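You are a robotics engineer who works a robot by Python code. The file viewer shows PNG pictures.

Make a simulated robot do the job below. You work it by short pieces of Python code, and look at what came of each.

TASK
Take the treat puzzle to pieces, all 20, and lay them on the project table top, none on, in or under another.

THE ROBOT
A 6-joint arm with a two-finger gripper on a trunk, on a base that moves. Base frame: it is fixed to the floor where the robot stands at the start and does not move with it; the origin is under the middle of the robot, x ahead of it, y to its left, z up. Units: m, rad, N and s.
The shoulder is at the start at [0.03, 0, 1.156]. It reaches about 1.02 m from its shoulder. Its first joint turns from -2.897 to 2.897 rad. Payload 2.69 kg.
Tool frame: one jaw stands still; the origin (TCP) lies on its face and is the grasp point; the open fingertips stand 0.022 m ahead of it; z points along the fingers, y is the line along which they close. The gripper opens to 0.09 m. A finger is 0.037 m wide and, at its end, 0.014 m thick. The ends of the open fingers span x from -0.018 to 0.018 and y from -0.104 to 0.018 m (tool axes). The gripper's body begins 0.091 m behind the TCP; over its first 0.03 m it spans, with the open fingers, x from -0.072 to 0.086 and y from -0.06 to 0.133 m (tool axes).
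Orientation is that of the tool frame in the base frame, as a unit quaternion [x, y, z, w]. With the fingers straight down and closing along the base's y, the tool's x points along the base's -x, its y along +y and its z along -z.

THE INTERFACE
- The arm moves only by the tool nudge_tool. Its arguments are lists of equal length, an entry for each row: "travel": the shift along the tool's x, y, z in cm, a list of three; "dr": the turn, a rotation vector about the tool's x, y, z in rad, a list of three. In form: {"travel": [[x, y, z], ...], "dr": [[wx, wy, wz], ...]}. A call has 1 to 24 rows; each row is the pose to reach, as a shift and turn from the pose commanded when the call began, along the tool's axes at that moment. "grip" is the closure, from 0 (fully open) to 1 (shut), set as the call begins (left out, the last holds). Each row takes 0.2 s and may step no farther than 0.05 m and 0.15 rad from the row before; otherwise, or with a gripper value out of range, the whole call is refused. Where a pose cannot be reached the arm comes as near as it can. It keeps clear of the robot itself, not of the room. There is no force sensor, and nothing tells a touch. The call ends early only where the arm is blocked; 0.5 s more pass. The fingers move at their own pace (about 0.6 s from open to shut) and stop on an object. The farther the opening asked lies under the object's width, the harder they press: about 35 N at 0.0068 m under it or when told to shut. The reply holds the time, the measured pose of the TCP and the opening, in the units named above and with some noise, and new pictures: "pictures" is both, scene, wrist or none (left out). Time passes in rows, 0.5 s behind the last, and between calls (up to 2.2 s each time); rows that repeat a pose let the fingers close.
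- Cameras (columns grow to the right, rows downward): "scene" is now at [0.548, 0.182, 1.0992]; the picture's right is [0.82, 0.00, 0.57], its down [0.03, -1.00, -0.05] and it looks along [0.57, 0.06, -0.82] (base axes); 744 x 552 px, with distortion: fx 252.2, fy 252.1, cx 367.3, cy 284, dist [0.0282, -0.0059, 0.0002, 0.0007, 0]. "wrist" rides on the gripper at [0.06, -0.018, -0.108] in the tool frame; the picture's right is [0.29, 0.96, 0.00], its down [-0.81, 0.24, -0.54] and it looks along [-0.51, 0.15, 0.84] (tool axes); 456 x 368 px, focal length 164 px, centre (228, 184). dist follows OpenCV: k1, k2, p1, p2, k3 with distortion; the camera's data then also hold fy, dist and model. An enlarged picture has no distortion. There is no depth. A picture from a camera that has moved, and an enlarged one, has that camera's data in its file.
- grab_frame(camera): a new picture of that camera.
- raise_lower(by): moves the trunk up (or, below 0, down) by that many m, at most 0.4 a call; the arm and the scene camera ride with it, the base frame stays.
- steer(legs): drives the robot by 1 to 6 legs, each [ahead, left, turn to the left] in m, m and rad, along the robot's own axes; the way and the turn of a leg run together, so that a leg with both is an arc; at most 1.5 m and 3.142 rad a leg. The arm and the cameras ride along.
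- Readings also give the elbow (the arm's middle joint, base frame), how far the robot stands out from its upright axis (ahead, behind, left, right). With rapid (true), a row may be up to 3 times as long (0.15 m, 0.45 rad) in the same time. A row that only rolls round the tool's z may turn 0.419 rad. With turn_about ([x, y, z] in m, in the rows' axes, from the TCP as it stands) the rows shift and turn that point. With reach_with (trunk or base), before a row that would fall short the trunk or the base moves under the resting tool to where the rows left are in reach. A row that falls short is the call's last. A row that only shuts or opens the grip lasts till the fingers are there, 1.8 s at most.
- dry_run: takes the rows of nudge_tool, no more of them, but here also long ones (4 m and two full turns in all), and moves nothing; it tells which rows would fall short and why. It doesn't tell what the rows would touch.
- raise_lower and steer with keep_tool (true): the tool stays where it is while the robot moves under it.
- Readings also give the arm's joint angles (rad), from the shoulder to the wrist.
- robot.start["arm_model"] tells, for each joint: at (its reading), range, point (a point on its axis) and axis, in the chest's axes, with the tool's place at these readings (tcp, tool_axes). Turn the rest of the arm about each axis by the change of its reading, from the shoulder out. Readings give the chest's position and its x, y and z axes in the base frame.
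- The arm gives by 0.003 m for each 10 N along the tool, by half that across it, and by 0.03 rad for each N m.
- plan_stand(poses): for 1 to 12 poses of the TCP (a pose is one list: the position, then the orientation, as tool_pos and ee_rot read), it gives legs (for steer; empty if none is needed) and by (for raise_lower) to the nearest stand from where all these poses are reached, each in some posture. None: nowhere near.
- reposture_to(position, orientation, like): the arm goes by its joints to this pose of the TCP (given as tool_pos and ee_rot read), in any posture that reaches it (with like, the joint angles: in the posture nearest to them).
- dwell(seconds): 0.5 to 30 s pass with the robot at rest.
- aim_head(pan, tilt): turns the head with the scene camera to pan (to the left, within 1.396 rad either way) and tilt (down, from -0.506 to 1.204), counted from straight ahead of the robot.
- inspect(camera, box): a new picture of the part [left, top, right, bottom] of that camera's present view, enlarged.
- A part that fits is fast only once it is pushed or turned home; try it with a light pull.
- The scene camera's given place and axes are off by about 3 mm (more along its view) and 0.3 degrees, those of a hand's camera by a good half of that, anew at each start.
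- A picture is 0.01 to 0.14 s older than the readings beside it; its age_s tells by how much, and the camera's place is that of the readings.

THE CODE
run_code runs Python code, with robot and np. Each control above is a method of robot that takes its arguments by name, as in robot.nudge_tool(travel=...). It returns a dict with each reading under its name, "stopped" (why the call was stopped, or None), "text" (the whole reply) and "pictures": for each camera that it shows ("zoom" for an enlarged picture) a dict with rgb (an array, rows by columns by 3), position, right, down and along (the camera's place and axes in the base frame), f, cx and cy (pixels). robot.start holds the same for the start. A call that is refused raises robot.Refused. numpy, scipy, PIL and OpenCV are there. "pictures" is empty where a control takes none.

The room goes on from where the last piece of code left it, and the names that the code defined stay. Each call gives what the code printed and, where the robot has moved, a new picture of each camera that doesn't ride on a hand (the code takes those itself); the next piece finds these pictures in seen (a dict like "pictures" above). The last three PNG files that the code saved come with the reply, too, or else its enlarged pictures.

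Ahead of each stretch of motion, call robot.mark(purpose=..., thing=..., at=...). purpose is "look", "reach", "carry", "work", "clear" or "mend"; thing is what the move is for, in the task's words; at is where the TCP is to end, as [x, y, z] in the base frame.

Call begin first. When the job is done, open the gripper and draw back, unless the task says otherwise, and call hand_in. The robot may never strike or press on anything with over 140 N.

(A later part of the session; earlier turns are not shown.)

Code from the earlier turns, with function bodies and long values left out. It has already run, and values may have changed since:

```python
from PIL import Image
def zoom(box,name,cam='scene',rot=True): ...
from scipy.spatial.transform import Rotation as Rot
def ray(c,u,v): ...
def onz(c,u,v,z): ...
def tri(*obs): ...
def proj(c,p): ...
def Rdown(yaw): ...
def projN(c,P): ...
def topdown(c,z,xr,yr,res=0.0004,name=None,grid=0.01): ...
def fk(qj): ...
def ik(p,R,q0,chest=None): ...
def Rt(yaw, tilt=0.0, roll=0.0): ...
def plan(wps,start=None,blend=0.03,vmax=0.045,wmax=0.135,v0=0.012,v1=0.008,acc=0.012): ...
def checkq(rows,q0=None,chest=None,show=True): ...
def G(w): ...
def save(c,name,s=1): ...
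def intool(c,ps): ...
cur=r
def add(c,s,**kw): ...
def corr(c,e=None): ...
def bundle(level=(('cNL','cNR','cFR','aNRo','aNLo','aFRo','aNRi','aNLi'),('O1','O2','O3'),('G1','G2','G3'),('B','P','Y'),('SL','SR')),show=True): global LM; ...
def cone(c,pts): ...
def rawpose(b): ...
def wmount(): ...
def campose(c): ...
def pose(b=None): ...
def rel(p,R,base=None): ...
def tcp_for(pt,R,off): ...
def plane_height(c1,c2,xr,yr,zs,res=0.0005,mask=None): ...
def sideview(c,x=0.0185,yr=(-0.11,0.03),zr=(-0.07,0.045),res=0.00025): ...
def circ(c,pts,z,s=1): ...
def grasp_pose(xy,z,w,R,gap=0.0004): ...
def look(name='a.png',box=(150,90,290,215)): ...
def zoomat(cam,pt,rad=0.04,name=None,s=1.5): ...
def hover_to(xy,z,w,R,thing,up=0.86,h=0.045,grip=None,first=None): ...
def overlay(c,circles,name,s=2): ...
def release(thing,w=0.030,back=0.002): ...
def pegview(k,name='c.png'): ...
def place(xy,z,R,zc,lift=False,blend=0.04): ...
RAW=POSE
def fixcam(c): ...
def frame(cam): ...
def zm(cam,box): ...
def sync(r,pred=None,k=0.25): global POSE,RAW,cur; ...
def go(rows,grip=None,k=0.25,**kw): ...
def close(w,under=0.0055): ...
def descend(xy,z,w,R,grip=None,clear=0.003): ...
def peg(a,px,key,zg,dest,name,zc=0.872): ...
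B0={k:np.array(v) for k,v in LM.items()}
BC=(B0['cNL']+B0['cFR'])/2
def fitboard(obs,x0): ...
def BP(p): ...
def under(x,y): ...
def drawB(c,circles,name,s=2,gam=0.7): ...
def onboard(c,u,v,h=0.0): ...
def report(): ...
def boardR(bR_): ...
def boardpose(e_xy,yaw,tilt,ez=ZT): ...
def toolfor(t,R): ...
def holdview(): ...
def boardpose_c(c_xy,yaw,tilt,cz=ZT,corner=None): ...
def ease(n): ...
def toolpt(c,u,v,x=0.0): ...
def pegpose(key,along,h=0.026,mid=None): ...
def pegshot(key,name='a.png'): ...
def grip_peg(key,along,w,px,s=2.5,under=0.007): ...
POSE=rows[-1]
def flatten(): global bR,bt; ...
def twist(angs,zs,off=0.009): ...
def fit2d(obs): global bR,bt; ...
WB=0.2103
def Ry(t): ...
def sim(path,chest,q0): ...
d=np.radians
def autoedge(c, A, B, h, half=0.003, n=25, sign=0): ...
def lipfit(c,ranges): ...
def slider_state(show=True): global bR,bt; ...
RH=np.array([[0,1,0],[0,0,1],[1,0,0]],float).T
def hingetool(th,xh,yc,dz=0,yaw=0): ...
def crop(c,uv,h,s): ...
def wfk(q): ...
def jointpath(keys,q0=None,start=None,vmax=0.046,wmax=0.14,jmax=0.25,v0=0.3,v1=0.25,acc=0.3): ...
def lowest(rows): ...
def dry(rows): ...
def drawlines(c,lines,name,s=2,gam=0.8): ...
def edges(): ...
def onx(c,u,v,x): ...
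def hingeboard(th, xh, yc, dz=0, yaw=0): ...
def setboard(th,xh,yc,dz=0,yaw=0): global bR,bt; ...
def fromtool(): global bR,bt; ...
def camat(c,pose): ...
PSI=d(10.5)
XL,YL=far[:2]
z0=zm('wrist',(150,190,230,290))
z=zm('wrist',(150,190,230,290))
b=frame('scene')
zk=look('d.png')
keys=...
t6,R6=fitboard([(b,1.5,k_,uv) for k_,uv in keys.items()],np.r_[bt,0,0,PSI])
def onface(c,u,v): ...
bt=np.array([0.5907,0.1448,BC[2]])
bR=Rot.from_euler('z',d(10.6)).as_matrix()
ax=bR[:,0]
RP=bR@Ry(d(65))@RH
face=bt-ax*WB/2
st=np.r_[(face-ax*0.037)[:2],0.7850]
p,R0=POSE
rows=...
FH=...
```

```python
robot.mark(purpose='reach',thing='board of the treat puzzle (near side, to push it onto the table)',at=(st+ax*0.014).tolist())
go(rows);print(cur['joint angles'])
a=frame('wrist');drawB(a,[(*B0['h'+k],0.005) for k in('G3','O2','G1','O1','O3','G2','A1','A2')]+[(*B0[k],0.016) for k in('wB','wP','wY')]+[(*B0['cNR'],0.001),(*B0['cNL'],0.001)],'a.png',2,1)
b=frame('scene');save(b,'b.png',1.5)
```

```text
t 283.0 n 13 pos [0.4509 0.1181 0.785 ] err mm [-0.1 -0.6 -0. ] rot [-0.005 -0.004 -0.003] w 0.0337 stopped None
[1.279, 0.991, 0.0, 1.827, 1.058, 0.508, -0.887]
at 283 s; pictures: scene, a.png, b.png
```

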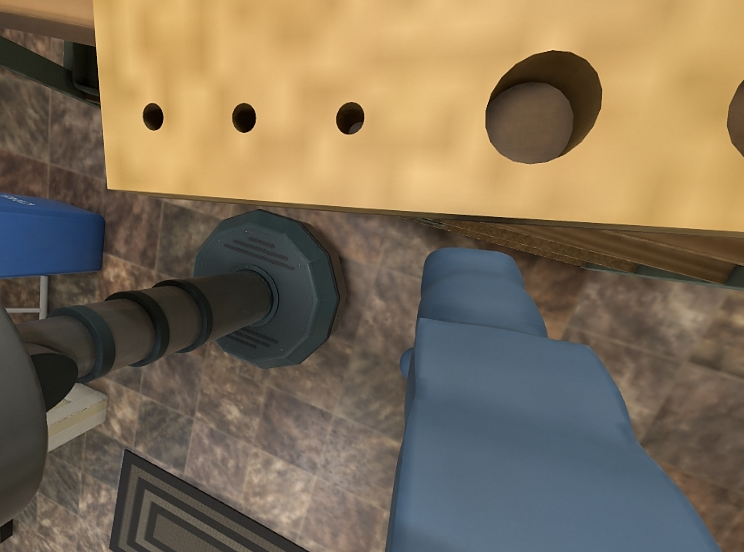

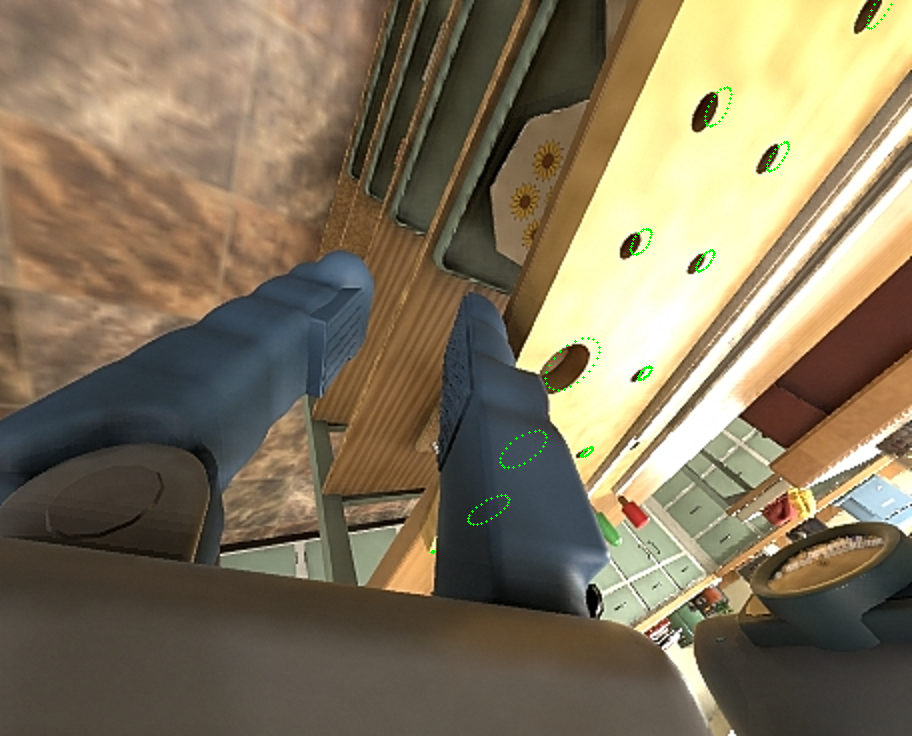

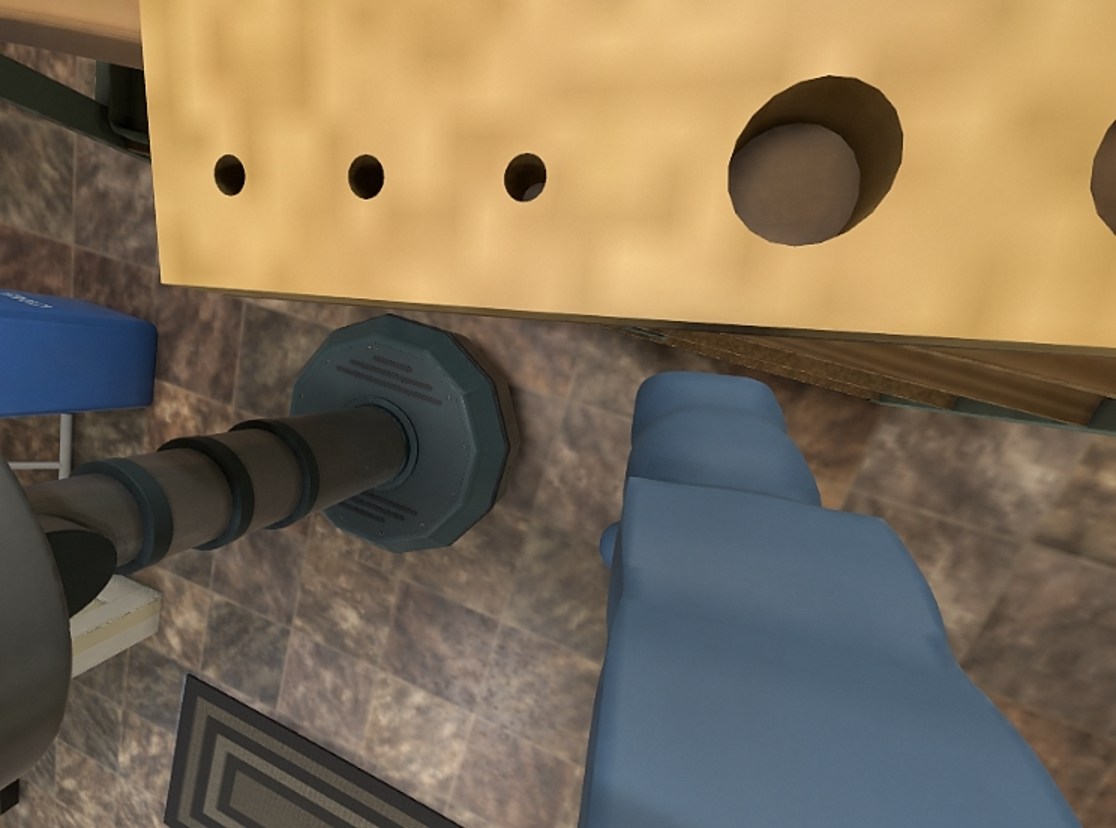

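```python
ow=[(a,2,k_,uv) for k_,uv in dict(hG1=(705,111),hO3=(767,159),hO2=(630,245),hG3=(698,263),wY=(567,368),hA2=(640,375),hA1=(584,453),hO1=(868,14)).items()]
os_=[(b,1.5,k_,uv) for k_,uv in dict(cNL=(161,284),hO1=(230,175),hG1=(366,177),hO2=(526,178),wY=(815,160)).items()]
for ob in (ow,ow+os_):
    t6,R6=fitboard(ob,np.r_[bt,0,0,PSI]);print(t6,np.degrees(Rot.from_matrix(R6).as_euler('ZYX')),[(t6+R6@(B0[k_]-BC)).round(4).tolist() for k_ in('cNL','cNR','cFL','cFR')])
```

```text
res [[1.6, 3.2], [0.5, 3.4], [2.1, -0.1], [-0.0, 1.1], [0.3, -1.9], [-0.4, -0.2], [-0.9, -0.5], [-24.6, -43.6]]
[0.5927 0.1419 0.7822] [ 9.6464 -0.9003  0.0714] [[0.4598, 0.291, 0.7807], [0.5189, -0.044, 0.7803], [0.6666, 0.3277, 0.7841], [0.7257, -0.0073, 0.7837]]
res [[7.3, -0.3], [2.7, -0.5], [5.9, 0.2], [1.5, -0.7], [3.0, 0.3], [0.3, -1.4], [0.1, -1.3], [-14.1, -55.8], [-1.0, -1.3], [1.5, 0.1], [2.3, -0.1], [3.2, -0.3], [1.1, 2.9]]
[0.5905 0.1439 0.7824] [10.7853  3.001  -0.0226] [[0.4547, 0.2904, 0.7879], [0.5204, -0.0433, 0.7879], [0.6605, 0.3312, 0.7769], [0.7262, -0.0026, 0.7769]]
at 283 s; pictures: none, as the robot has not moved
```

```python
ow[-1]=(a,2,'hG2',(868,14))
t6,R6=fitboard(ow,np.r_[bt,0,0,PSI]);print(t6,np.degrees(Rot.from_matrix(R6).as_euler('ZYX')),[(t6+R6@(B0[k_]-BC)).round(4).tolist() for k_ in('cNL','cNR','cFL','cFR')])
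s_bt,s_bR=bt.copy(),bR.copy();fit2d(ow);bt,bR=s_bt.copy(),s_bR.copy();fit2d(os_);bt,bR=s_bt,s_bR
print(RAW[0]-POSE[0],Rot.from_matrix(RAW[1]@POSE[1].T).as_rotvec())
# finger tip corner seen by the scene camera, as a check of that camera's pose
print(toolpt(b,700/1.5,372/1.5,0.0))
```

```text
res [[-0.0, 0.6], [0.3, 0.5], [0.7, -0.2], [-0.2, 0.1], [-0.4, -0.5], [-0.0, -0.0], [-0.1, 0.3], [-0.3, -0.7]]
[0.5893 0.1426 0.7839] [10.7171 -0.4897 -0.3675] [[0.4536, 0.2892, 0.7819], [0.5189, -0.0447, 0.784], [0.6597, 0.3298, 0.7837], [0.725, -0.0041, 0.7859]]
res [[0.4, 0.6], [1.0, 0.3], [0.4, 0.9], [-0.2, 0.6], [-0.9, 0.8], [-0.4, 0.4], [-0.5, 0.6], [1.8, -2.7]]
was [0.5907 0.1448 0.7846] 10.600000000000001 now [0.5877 0.1422] 11.157549408837731
res [[4.5, -0.4], [1.7, 0.8], [0.8, -0.2], [-0.4, -1.3], [-7.3, 0.3]]
was [0.5907 0.1448 0.7846] 10.600000000000001 now [0.5915 0.1467] 11.189727591045244
[-0.0001 -0.0004 -0.    ] [-0.004  -0.0033 -0.0023]
[0.     0.0043 0.0525]
at 283 s; pictures: none, as the robot has not moved
```

```python
bt=np.array([0.5893,0.1432,BC[2]]);bR=Rot.from_euler('z',d(10.8)).as_matrix()
p,R0=POSE;dirn=np.array([np.cos(d(10.5)),np.sin(d(10.5)),0]);side=bR[:,1]*((bt-p)@bR[:,1])
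robot.mark(purpose='work',thing='board of the treat puzzle (pushed back onto the table)',at=(p+dirn*0.205).tolist())
rows=plan([(p+side+dirn*0.016,R0,0.008),(p+side+dirn*0.044+[0,0,0.0028],R0,0.010),(p+side+dirn*0.088+[0,0,0.0028],R0,0.012)],blend=[0.003,0.005],v0=0.004,v1=0.008,acc=0.004);checkq(rows)
go(rows,grip=G(0.002),k=0.05)
bt=bt+dirn*0.070
a=frame('wrist');drawB(a,[(*B0['h'+k],0.005) for k in('G3','O2','G1','O1','O3','G2','A1','A2')]+[(*B0[k],0.016) for k in('wB','wP','wY')]+[(*B0['cNR'],0.001),(*B0['cNL'],0.001)],'a.png',2,1)
b=frame('scene');save(b,'b.png',1.5)
```

```text
n 9 max step 0.034 
 min [ 1.1105  0.9992  0.      1.7552  1.0417  0.4818 -0.8529  0.    ] 
 max [ 1.2624  1.0117  0.      1.811   1.0663  0.5061 -0.719   0.    ] 
 end [ 1.1105  1.0117  0.      1.7552  1.0663  0.4818 -0.719   0.    ]
t 285.3 n 9 pos [0.5355 0.1316 0.7901] err mm [-2.3 -1.3  2.3] rot [-0.004  0.002 -0.003] w 0.0011 stopped None
at 285 s; pictures: scene, a.png, b.png
```

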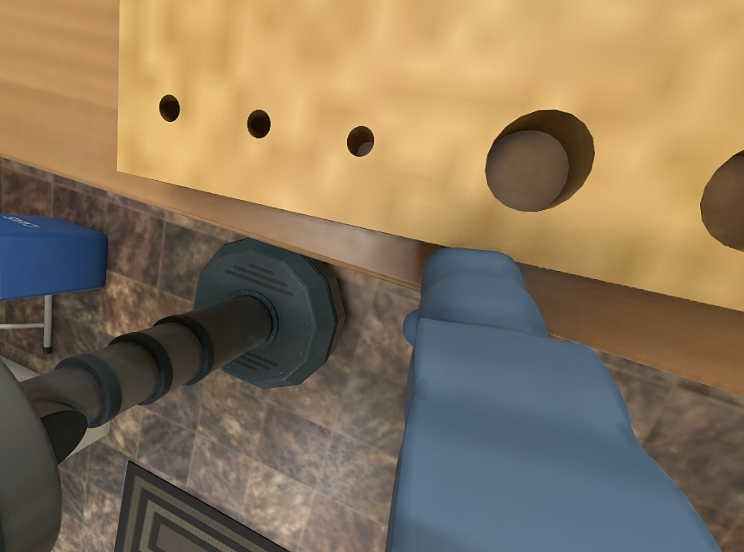

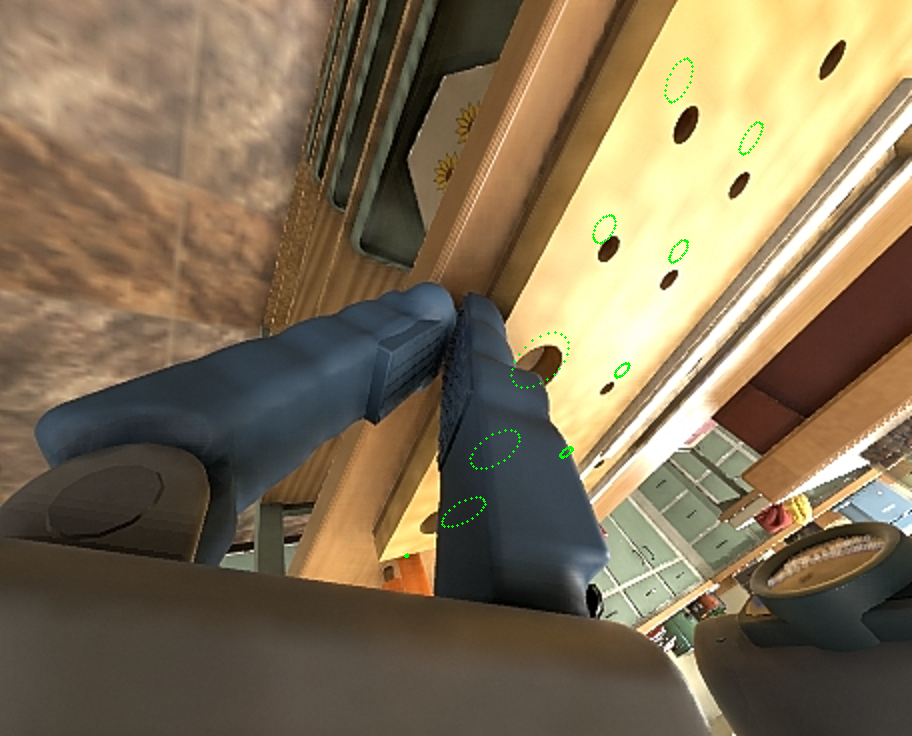

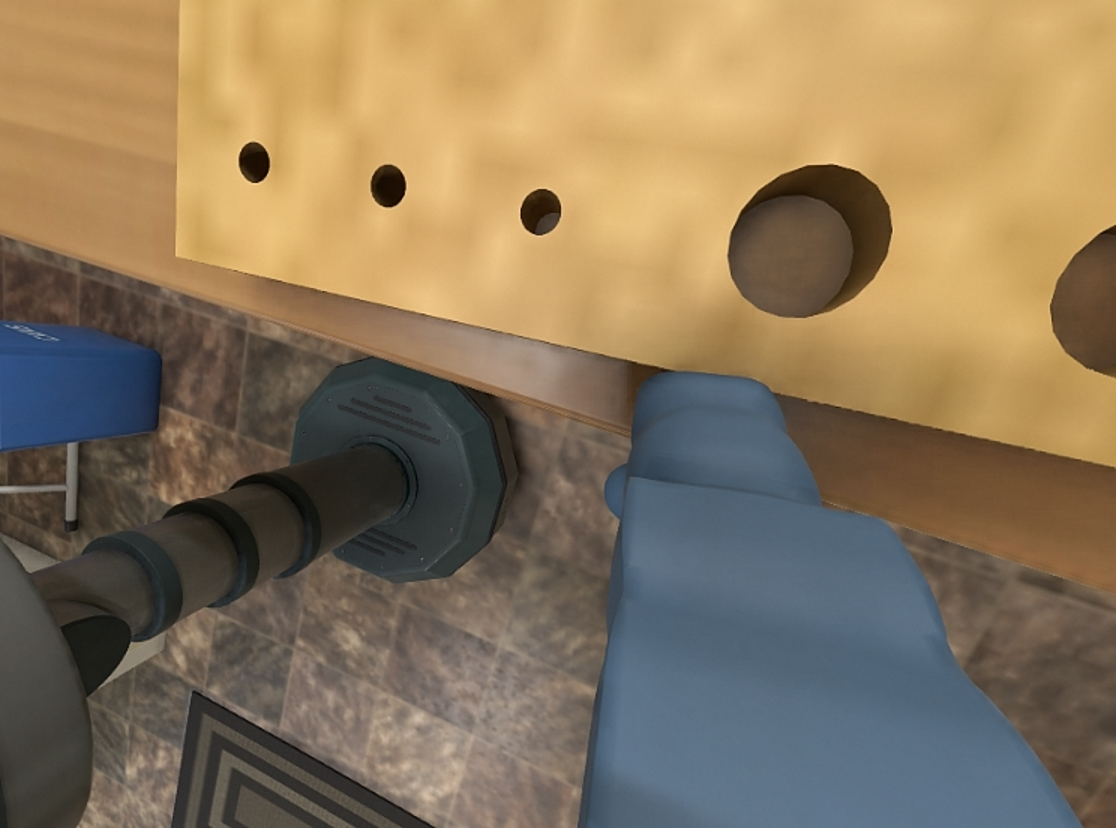

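```python
ow=[(a,2,k_,uv) for k_,uv in dict(hG2=(832,60),hG1=(686,125),hO3=(739,185),hO2=(609,249),hG3=(669,280),hA2=(607,387)).items()]
os_=[(b,1.5,k_,uv) for k_,uv in dict(cNL=(176,256),hO1=(254,162),hG1=(388,186),hO2=(541,212),wY=(810,240)).items()]
t6,R6=fitboard(ow,np.r_[bt,0,0,PSI]);print(t6,np.degrees(Rot.from_matrix(R6).as_euler('ZYX')))
fit2d(os_);fit2d(ow);report()
p,R0=POSE;print('tcp local',bR.T@(p-bt))
zq=zm('wrist',(160,235,260,310));save(zq,'a.png',2)
```

```text
res [[0.1, -0.1], [0.1, 0.0], [-0.3, 0.5], [-0.1, -0.1], [-0.0, -0.4], [0.2, 0.2]]
[0.664  0.1413 0.7827] [ 3.4948 -0.1297  0.168 ]
res [[0.2, 0.8], [-0.4, 0.1], [0.2, -0.5], [1.5, -0.9], [-0.9, 0.5]]
was [0.6581 0.156  0.7846] 10.8 now [0.6666 0.1444] 3.7380366110615064
res [[1.2, -0.7], [0.4, -0.3], [0.1, 0.8], [-0.5, 0.7], [-0.1, 0.5], [-0.2, 1.6]]
was [0.6666 0.1444 0.7846] 3.7380366110615064 now [0.6616 0.1403] 3.3496135531308866
[0.6616 0.1403 0.7846] n [0. 0. 1.] tilt deg 0.0 yaw 3.349613553130886
cNL [0.5458 0.3032 0.7846] bottom [0.5458 0.3032 0.7601]
cNR [ 0.5677 -0.0363  0.7846] bottom [ 0.5677 -0.0363  0.7601]
cFL [0.7554 0.317  0.7847] bottom [0.7554 0.317  0.7602]
cFR [ 0.7773 -0.0225  0.7846] bottom [ 0.7773 -0.0225  0.7601]
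tcp local [-0.1241 -0.0003  0.0033]
at 285 s; pictures: a.png
```

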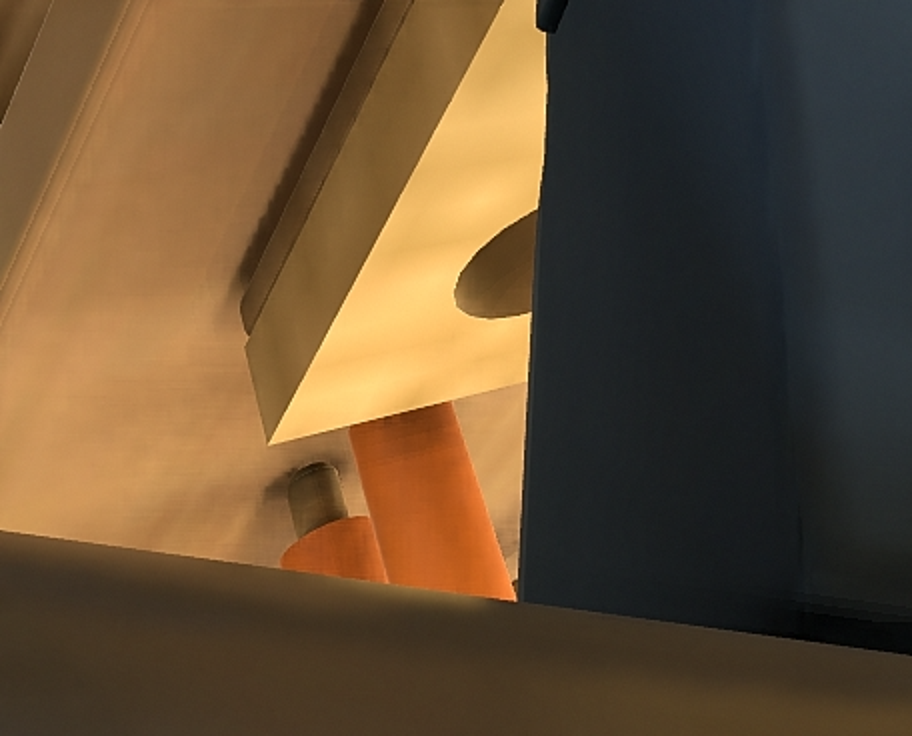

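```python
bt=np.array([0.664,0.1415,BC[2]]);bR=Rot.from_euler('z',d(3.55)).as_matrix()
p,R0=POSE;dirn=np.array([np.cos(d(17)),np.sin(d(17)),0])
rows=plan([(np.r_[(p+dirn*0.072)[:2],0.7865],R0,0.013)],v0=0.005,v1=0.008,acc=0.004);checkq(rows)
go(rows,k=0.05)
bt=bt+np.array([np.cos(d(15.5)),np.sin(d(15.5)),0])*0.072;bR=Rot.from_euler('z',d(2.5)).as_matrix()
a=frame('wrist');drawB(a,[(*B0['h'+k],0.005) for k in('G3','O2','G1','O1','O3','G2','A1','A2')]+[(*B0[k],0.016) for k in('wB','wP','wY')]+[(*B0['cNR'],0.001),(*B0['cNL'],0.001)],'a.png',2,1)
b=frame('scene');save(b,'b.png',1.5)
```

```text
n 7 max step 0.022 
 min [ 0.9819  1.0138  0.      1.696   1.0675  0.4557 -0.708   0.    ] 
 max [ 1.099   1.0343  0.      1.7503  1.0771  0.479  -0.5944  0.    ] 
 end [ 0.9819  1.0343  0.      1.696   1.0742  0.4557 -0.5944  0.    ]
t 287.1 n 7 pos [0.6038 0.1561 0.7871] err mm [-2.8  2.2  0.6] rot [-0.     0.002 -0.001] w 0.0011 stopped None
at 287 s; pictures: scene, a.png, b.png
```

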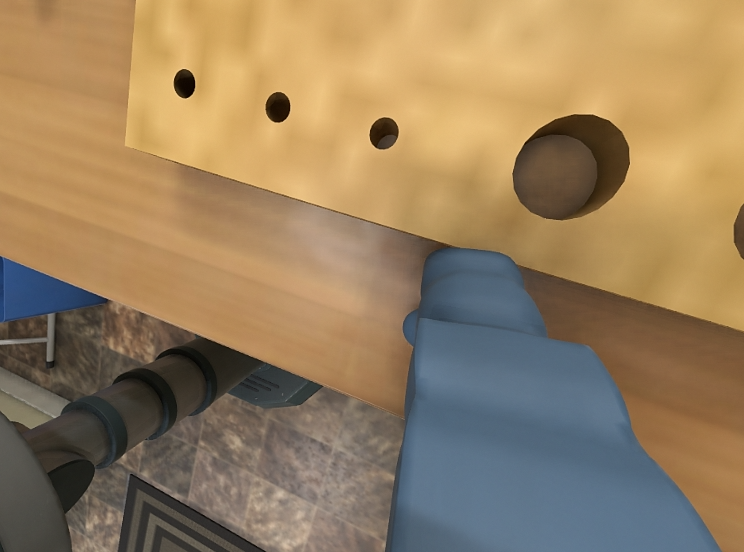

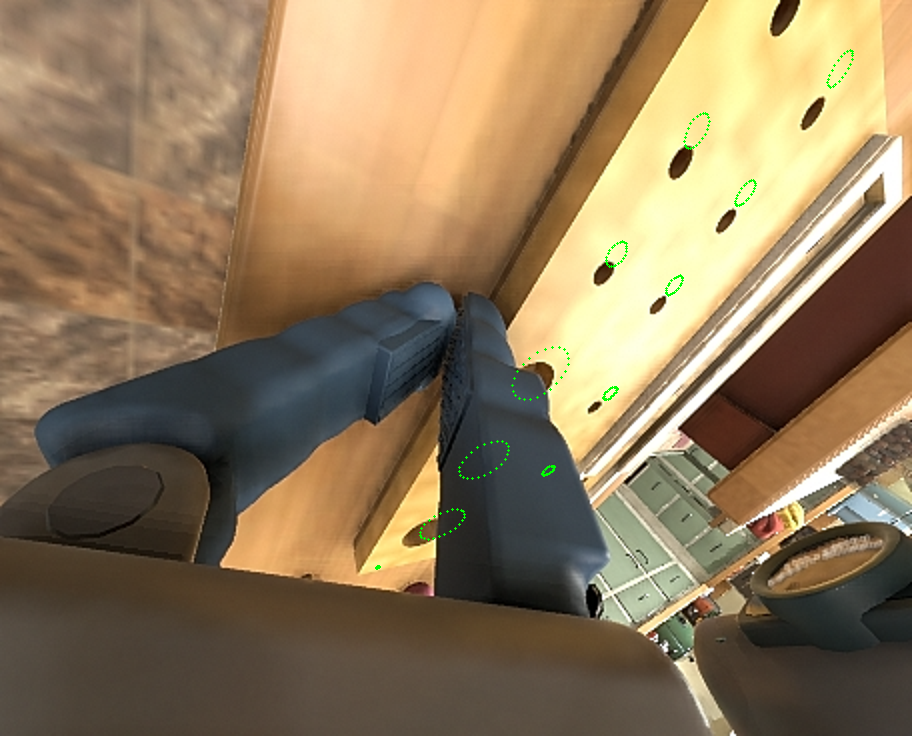

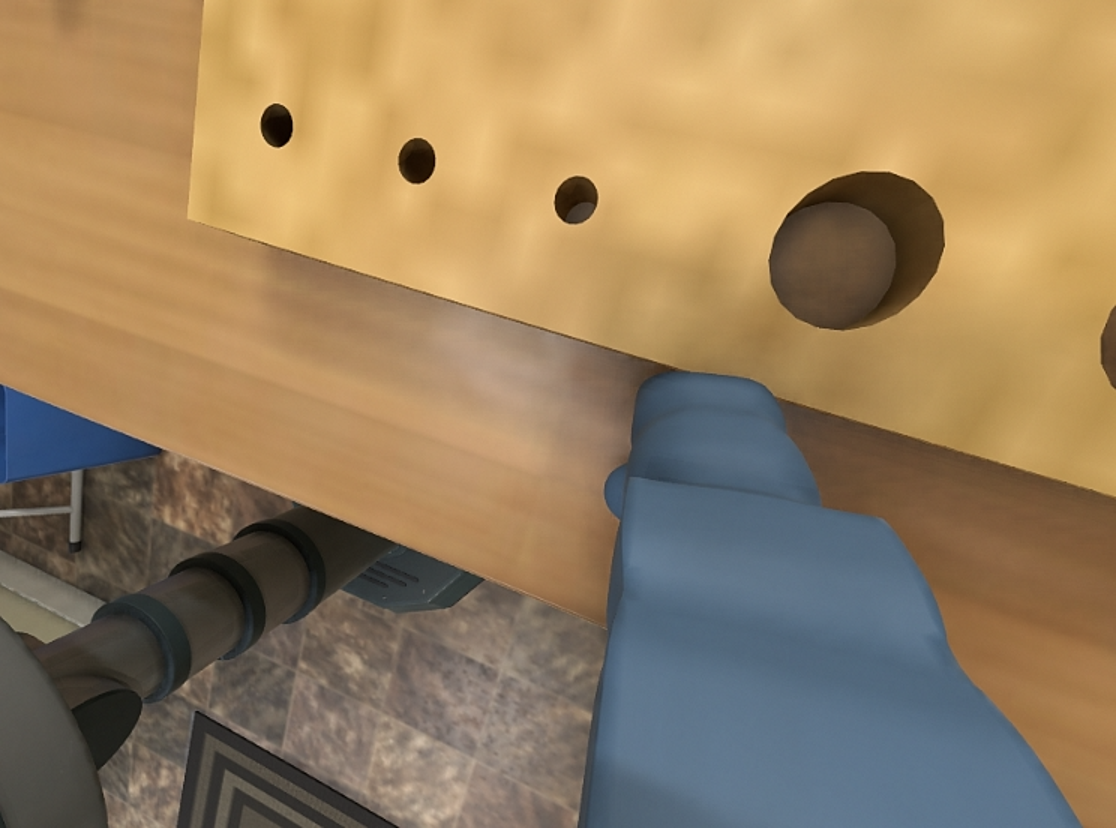

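```python
ow=[(a,2,k_,uv) for k_,uv in dict(hG2=(813,113),hG1=(681,163),hO3=(726,221),hO2=(604,272),hG3=(657,305),hA2=(594,406),hO1=(785,15),cNR=(358,573)).items()]
os_=[(b,1.5,k_,uv) for k_,uv in dict(cNL=(188,218),hO1=(277,125),hG1=(417,161),hO2=(576,200),wY=(857,250)).items()]
t6,R6=fitboard(ow,np.r_[bt,0,0,0]);print(t6,np.degrees(Rot.from_matrix(R6).as_euler('ZYX')))
fit2d(os_);fit2d(ow);report()
p,R0=POSE;print('tcp local',bR.T@(p-bt))
```

```text
res [[-0.4, 0.6], [-0.1, -0.2], [-0.4, 0.4], [-0.1, 0.3], [0.5, -0.1], [0.4, 0.0], [0.1, -0.7], [0.1, -0.3]]
[0.733  0.1483 0.7831] [-0.8214 -0.2766  0.0568]
res [[1.4, 0.4], [0.3, 0.2], [0.2, -0.4], [0.4, -0.7], [-6.3, 0.2]]
was [0.7334 0.1607 0.7846] 2.5 now [0.7357 0.1508] -0.6391790838993686
res [[0.4, -0.0], [-0.1, 0.3], [-0.1, 0.8], [-0.4, 1.7], [0.5, 0.8], [0.4, 1.1], [0.9, -2.0], [-0.1, 2.0]]
was [0.7357 0.1508 0.7846] -0.6391790838993686 now [0.7317 0.1477] -0.42685694624310494
[0.7317 0.1477 0.7846] n [ 0. -0.  1.] tilt deg 0.0 yaw -0.42685694624310494
cNL [0.6268 0.3178 0.7846] bottom [0.6268 0.3178 0.7601]
cNR [ 0.6264 -0.0223  0.7846] bottom [ 0.6264 -0.0223  0.7601]
cFL [0.8369 0.3178 0.7847] bottom [0.8369 0.3178 0.7602]
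cFR [ 0.8365 -0.0224  0.7846] bottom [ 0.8365 -0.0224  0.7601]
tcp local [-0.1253  0.0053  0.0019]
at 287 s; pictures: none, as the robot has not moved
```

```python
p,R0=POSE;RE=Rot.from_euler('z',d(6)).as_matrix()@Ry(d(54))@RH
pe=np.array([0.575,0.20,1.04])
rows=plan([(p+[-0.018,-0.003,0.012],R0),(p+[-0.025,0,0.07],R0),(pe,RE)],blend=[0.008,0.02],v0=0.006,v1=0.012);checkq(rows);msg=dry(rows);print(msg)
print([r_[0].round(3).tolist() for r_ in rows[:5]])
if 'every row' in msg:
    robot.mark(purpose='clear',thing='board of the treat puzzle',at=pe.tolist())
    go(rows[:3]);go(rows[3:],grip=0.0)
    a=frame('wrist');save(a,'a.png',2);b=frame('scene');save(b,'b.png',1.5)
```

```text
n 9 max step 0.093 
 min [ 0.9975  0.4535  0.      1.7157  0.9821  0.4604 -0.6057  0.    ] 
 max [ 1.0499  1.0167  0.      2.0256  1.0701  0.6708 -0.4409  0.    ] 
 end [ 1.0499  0.4535  0.      2.0256  1.0438  0.6708 -0.4409  0.    ]
every row is in reach
[[0.598, 0.153, 0.792], [0.587, 0.152, 0.81], [0.583, 0.153, 0.841], [0.581, 0.16, 0.881], [0.579, 0.17, 0.921]]
t 288.1 n 3 pos [0.583  0.1534 0.8406] err mm [-0.3  0.2 -0.3] rot [-0.003 -0.002 -0.004] w 0.0011 stopped None
t 289.8 n 6 pos [0.5745 0.2    1.0399] err mm [-0.5 -0.  -0.1] rot [0.001 0.002 0.001] w 0.0901 stopped None
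at 290 s; pictures: scene, a.png, b.png
```

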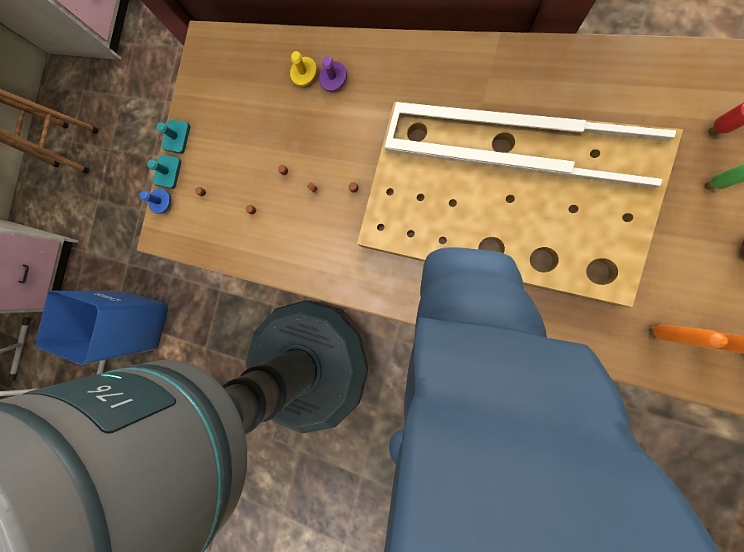

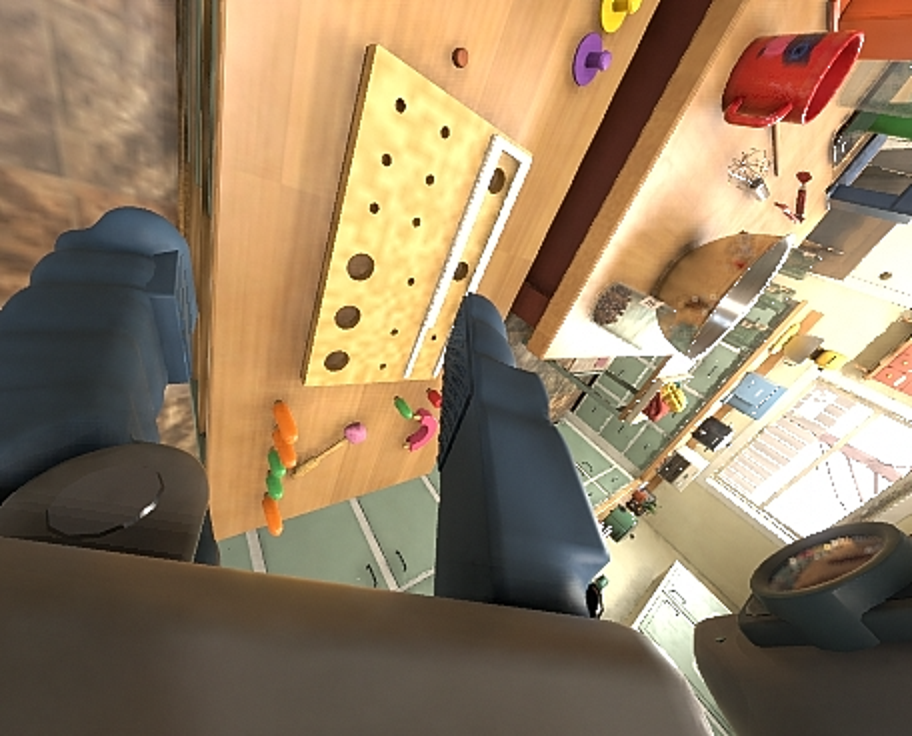

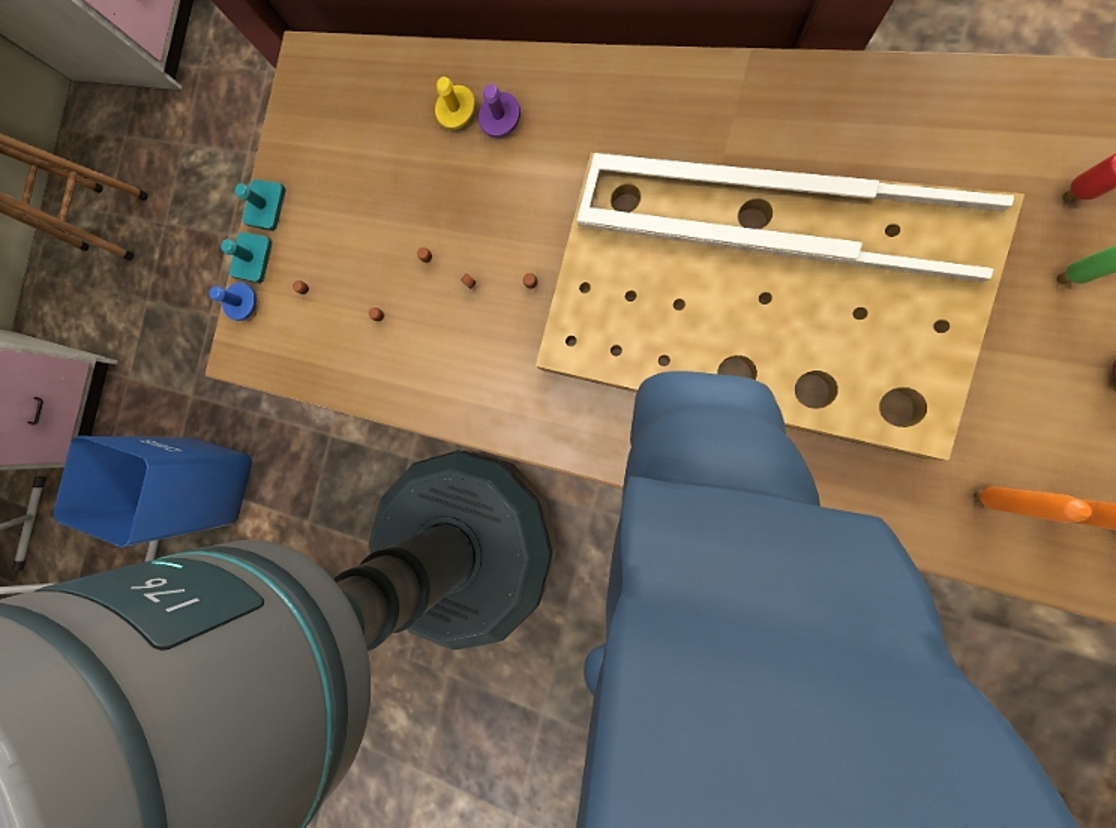

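```python
z1=zm('wrist',(122,185,228,275));save(z1,'a.png',2.4)
zA=zm('scene',(125,110,265,225));zB=zm('scene',(275,40,365,105));zC2=zm('scene',(385,100,545,180));zD=zm('scene',(465,220,635,305))
M=Image.new('RGB',(1488,1104))
for i,c_ in enumerate((zA,zB,zC2,zD)): M.paste(Image.fromarray(c_['rgb']).resize((744,552)),((i%2)*744,(i//2)*552))
M.save('b.png')
topdown(corr(b),0.765,(0.52,0.98),(-0.12,0.76),res=0.0007,name='c.png',grid=0)
print(cur['text'][:400])
```

```text
time_s: 289.8
tool_pos: [0.5744, 0.2016, 1.0398]
ee_rot: [0.636, 0.707, 0.229, 0.206]
grip_width: 0.0901
joint angles: [1.058, 0.449, 0.0, 2.028, 1.038, 0.679, -0.44]
elbow: [0.3069, 0.4186, 1.5037]
joints allow a turn about the tool's z of: [3.316, -2.443]
trunk travel left (down, up): [-0.225, 0.315]
robot x, y, heading: [0.1748, 0.6027, -0.008]
stands out: [0.434, 0.27, 0.27, 0.475]
chest posit
at 290 s; pictures: a.png, b.png, c.png
```

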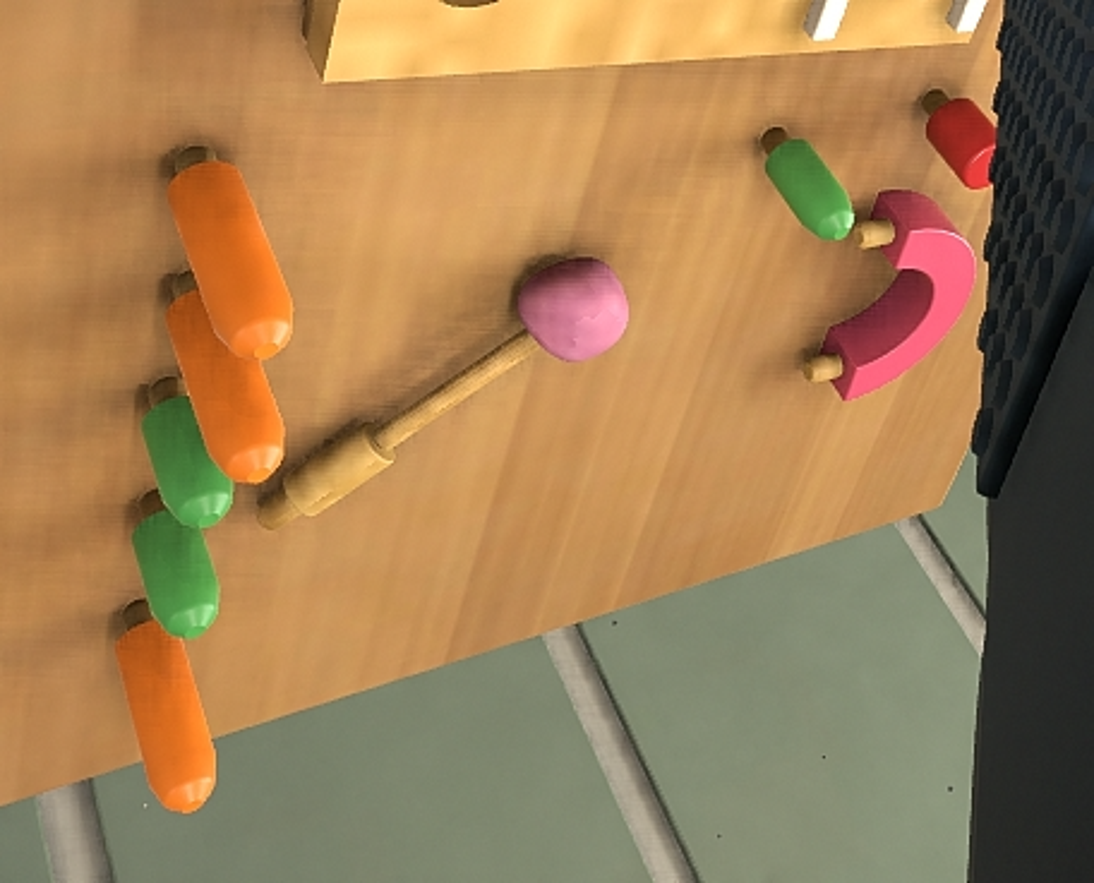

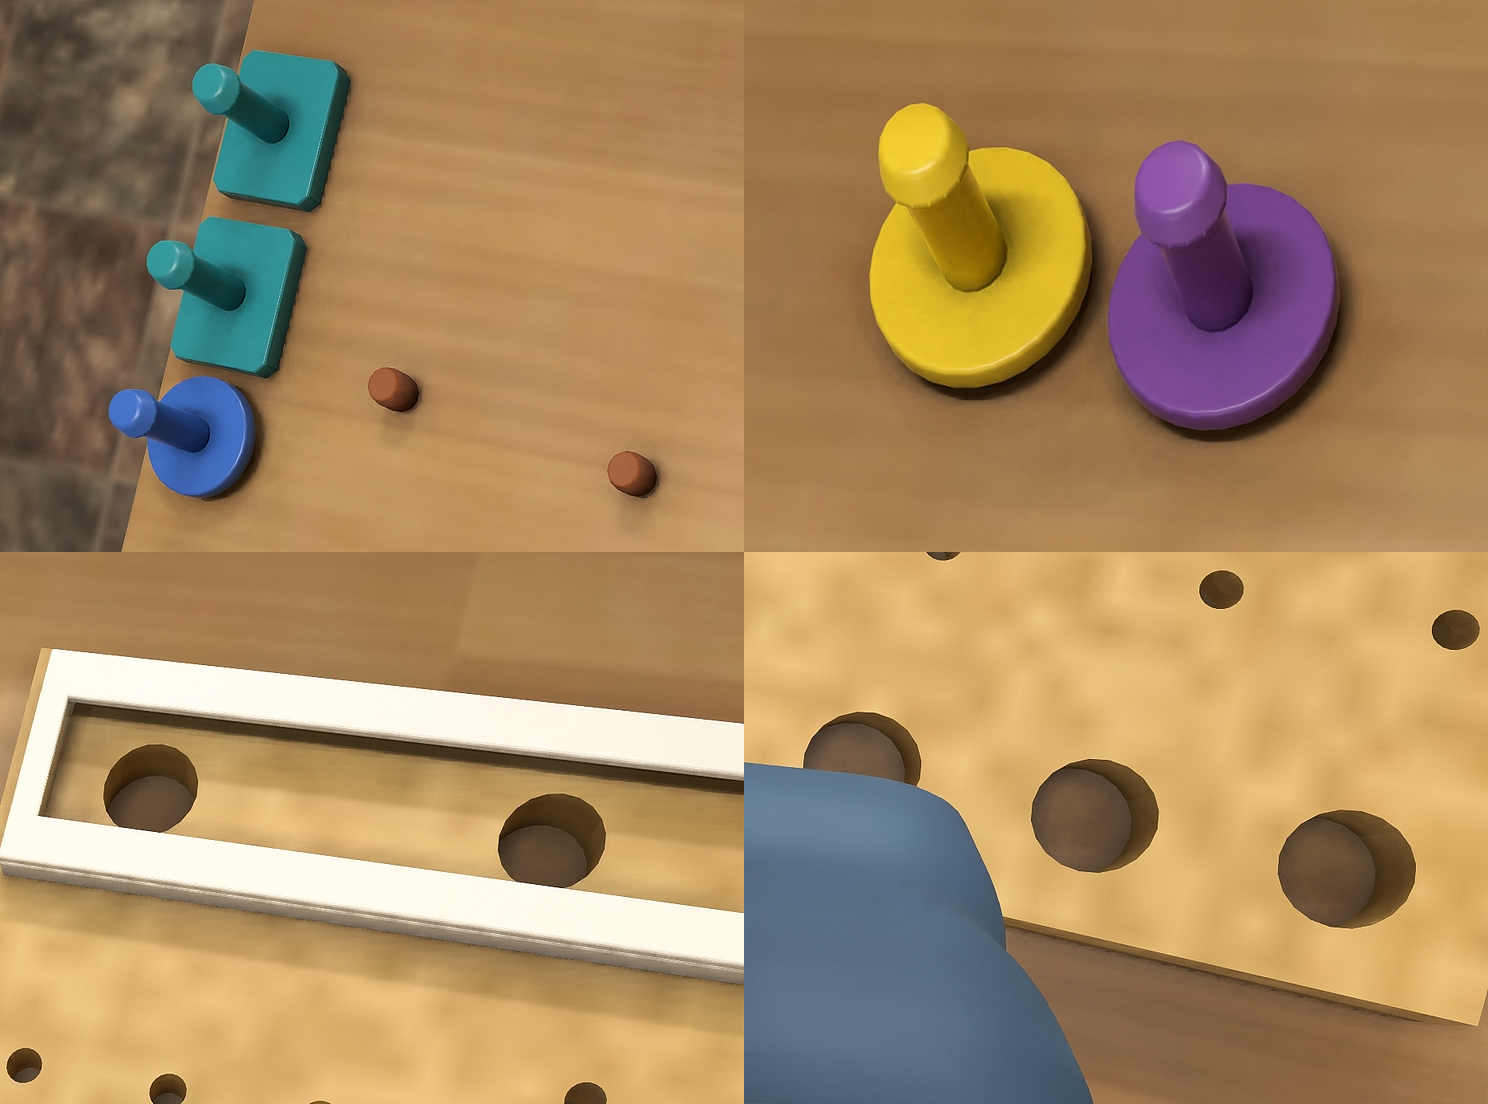

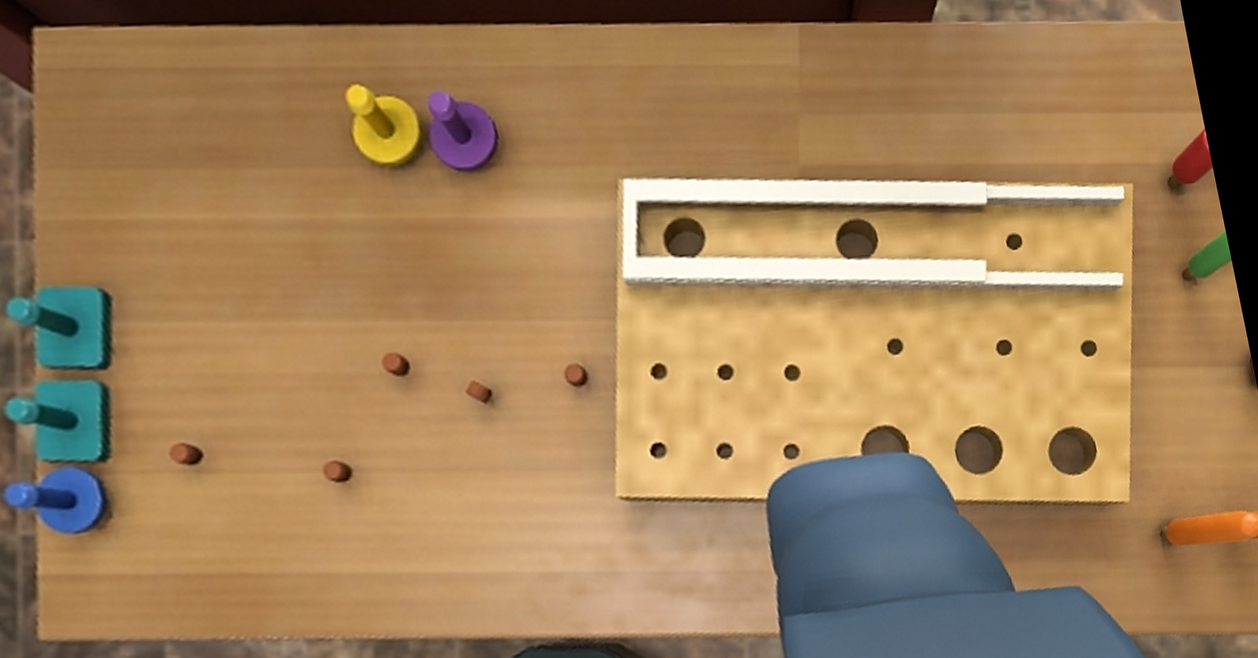

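Request:
hand_in()

```text
Handed in.
```

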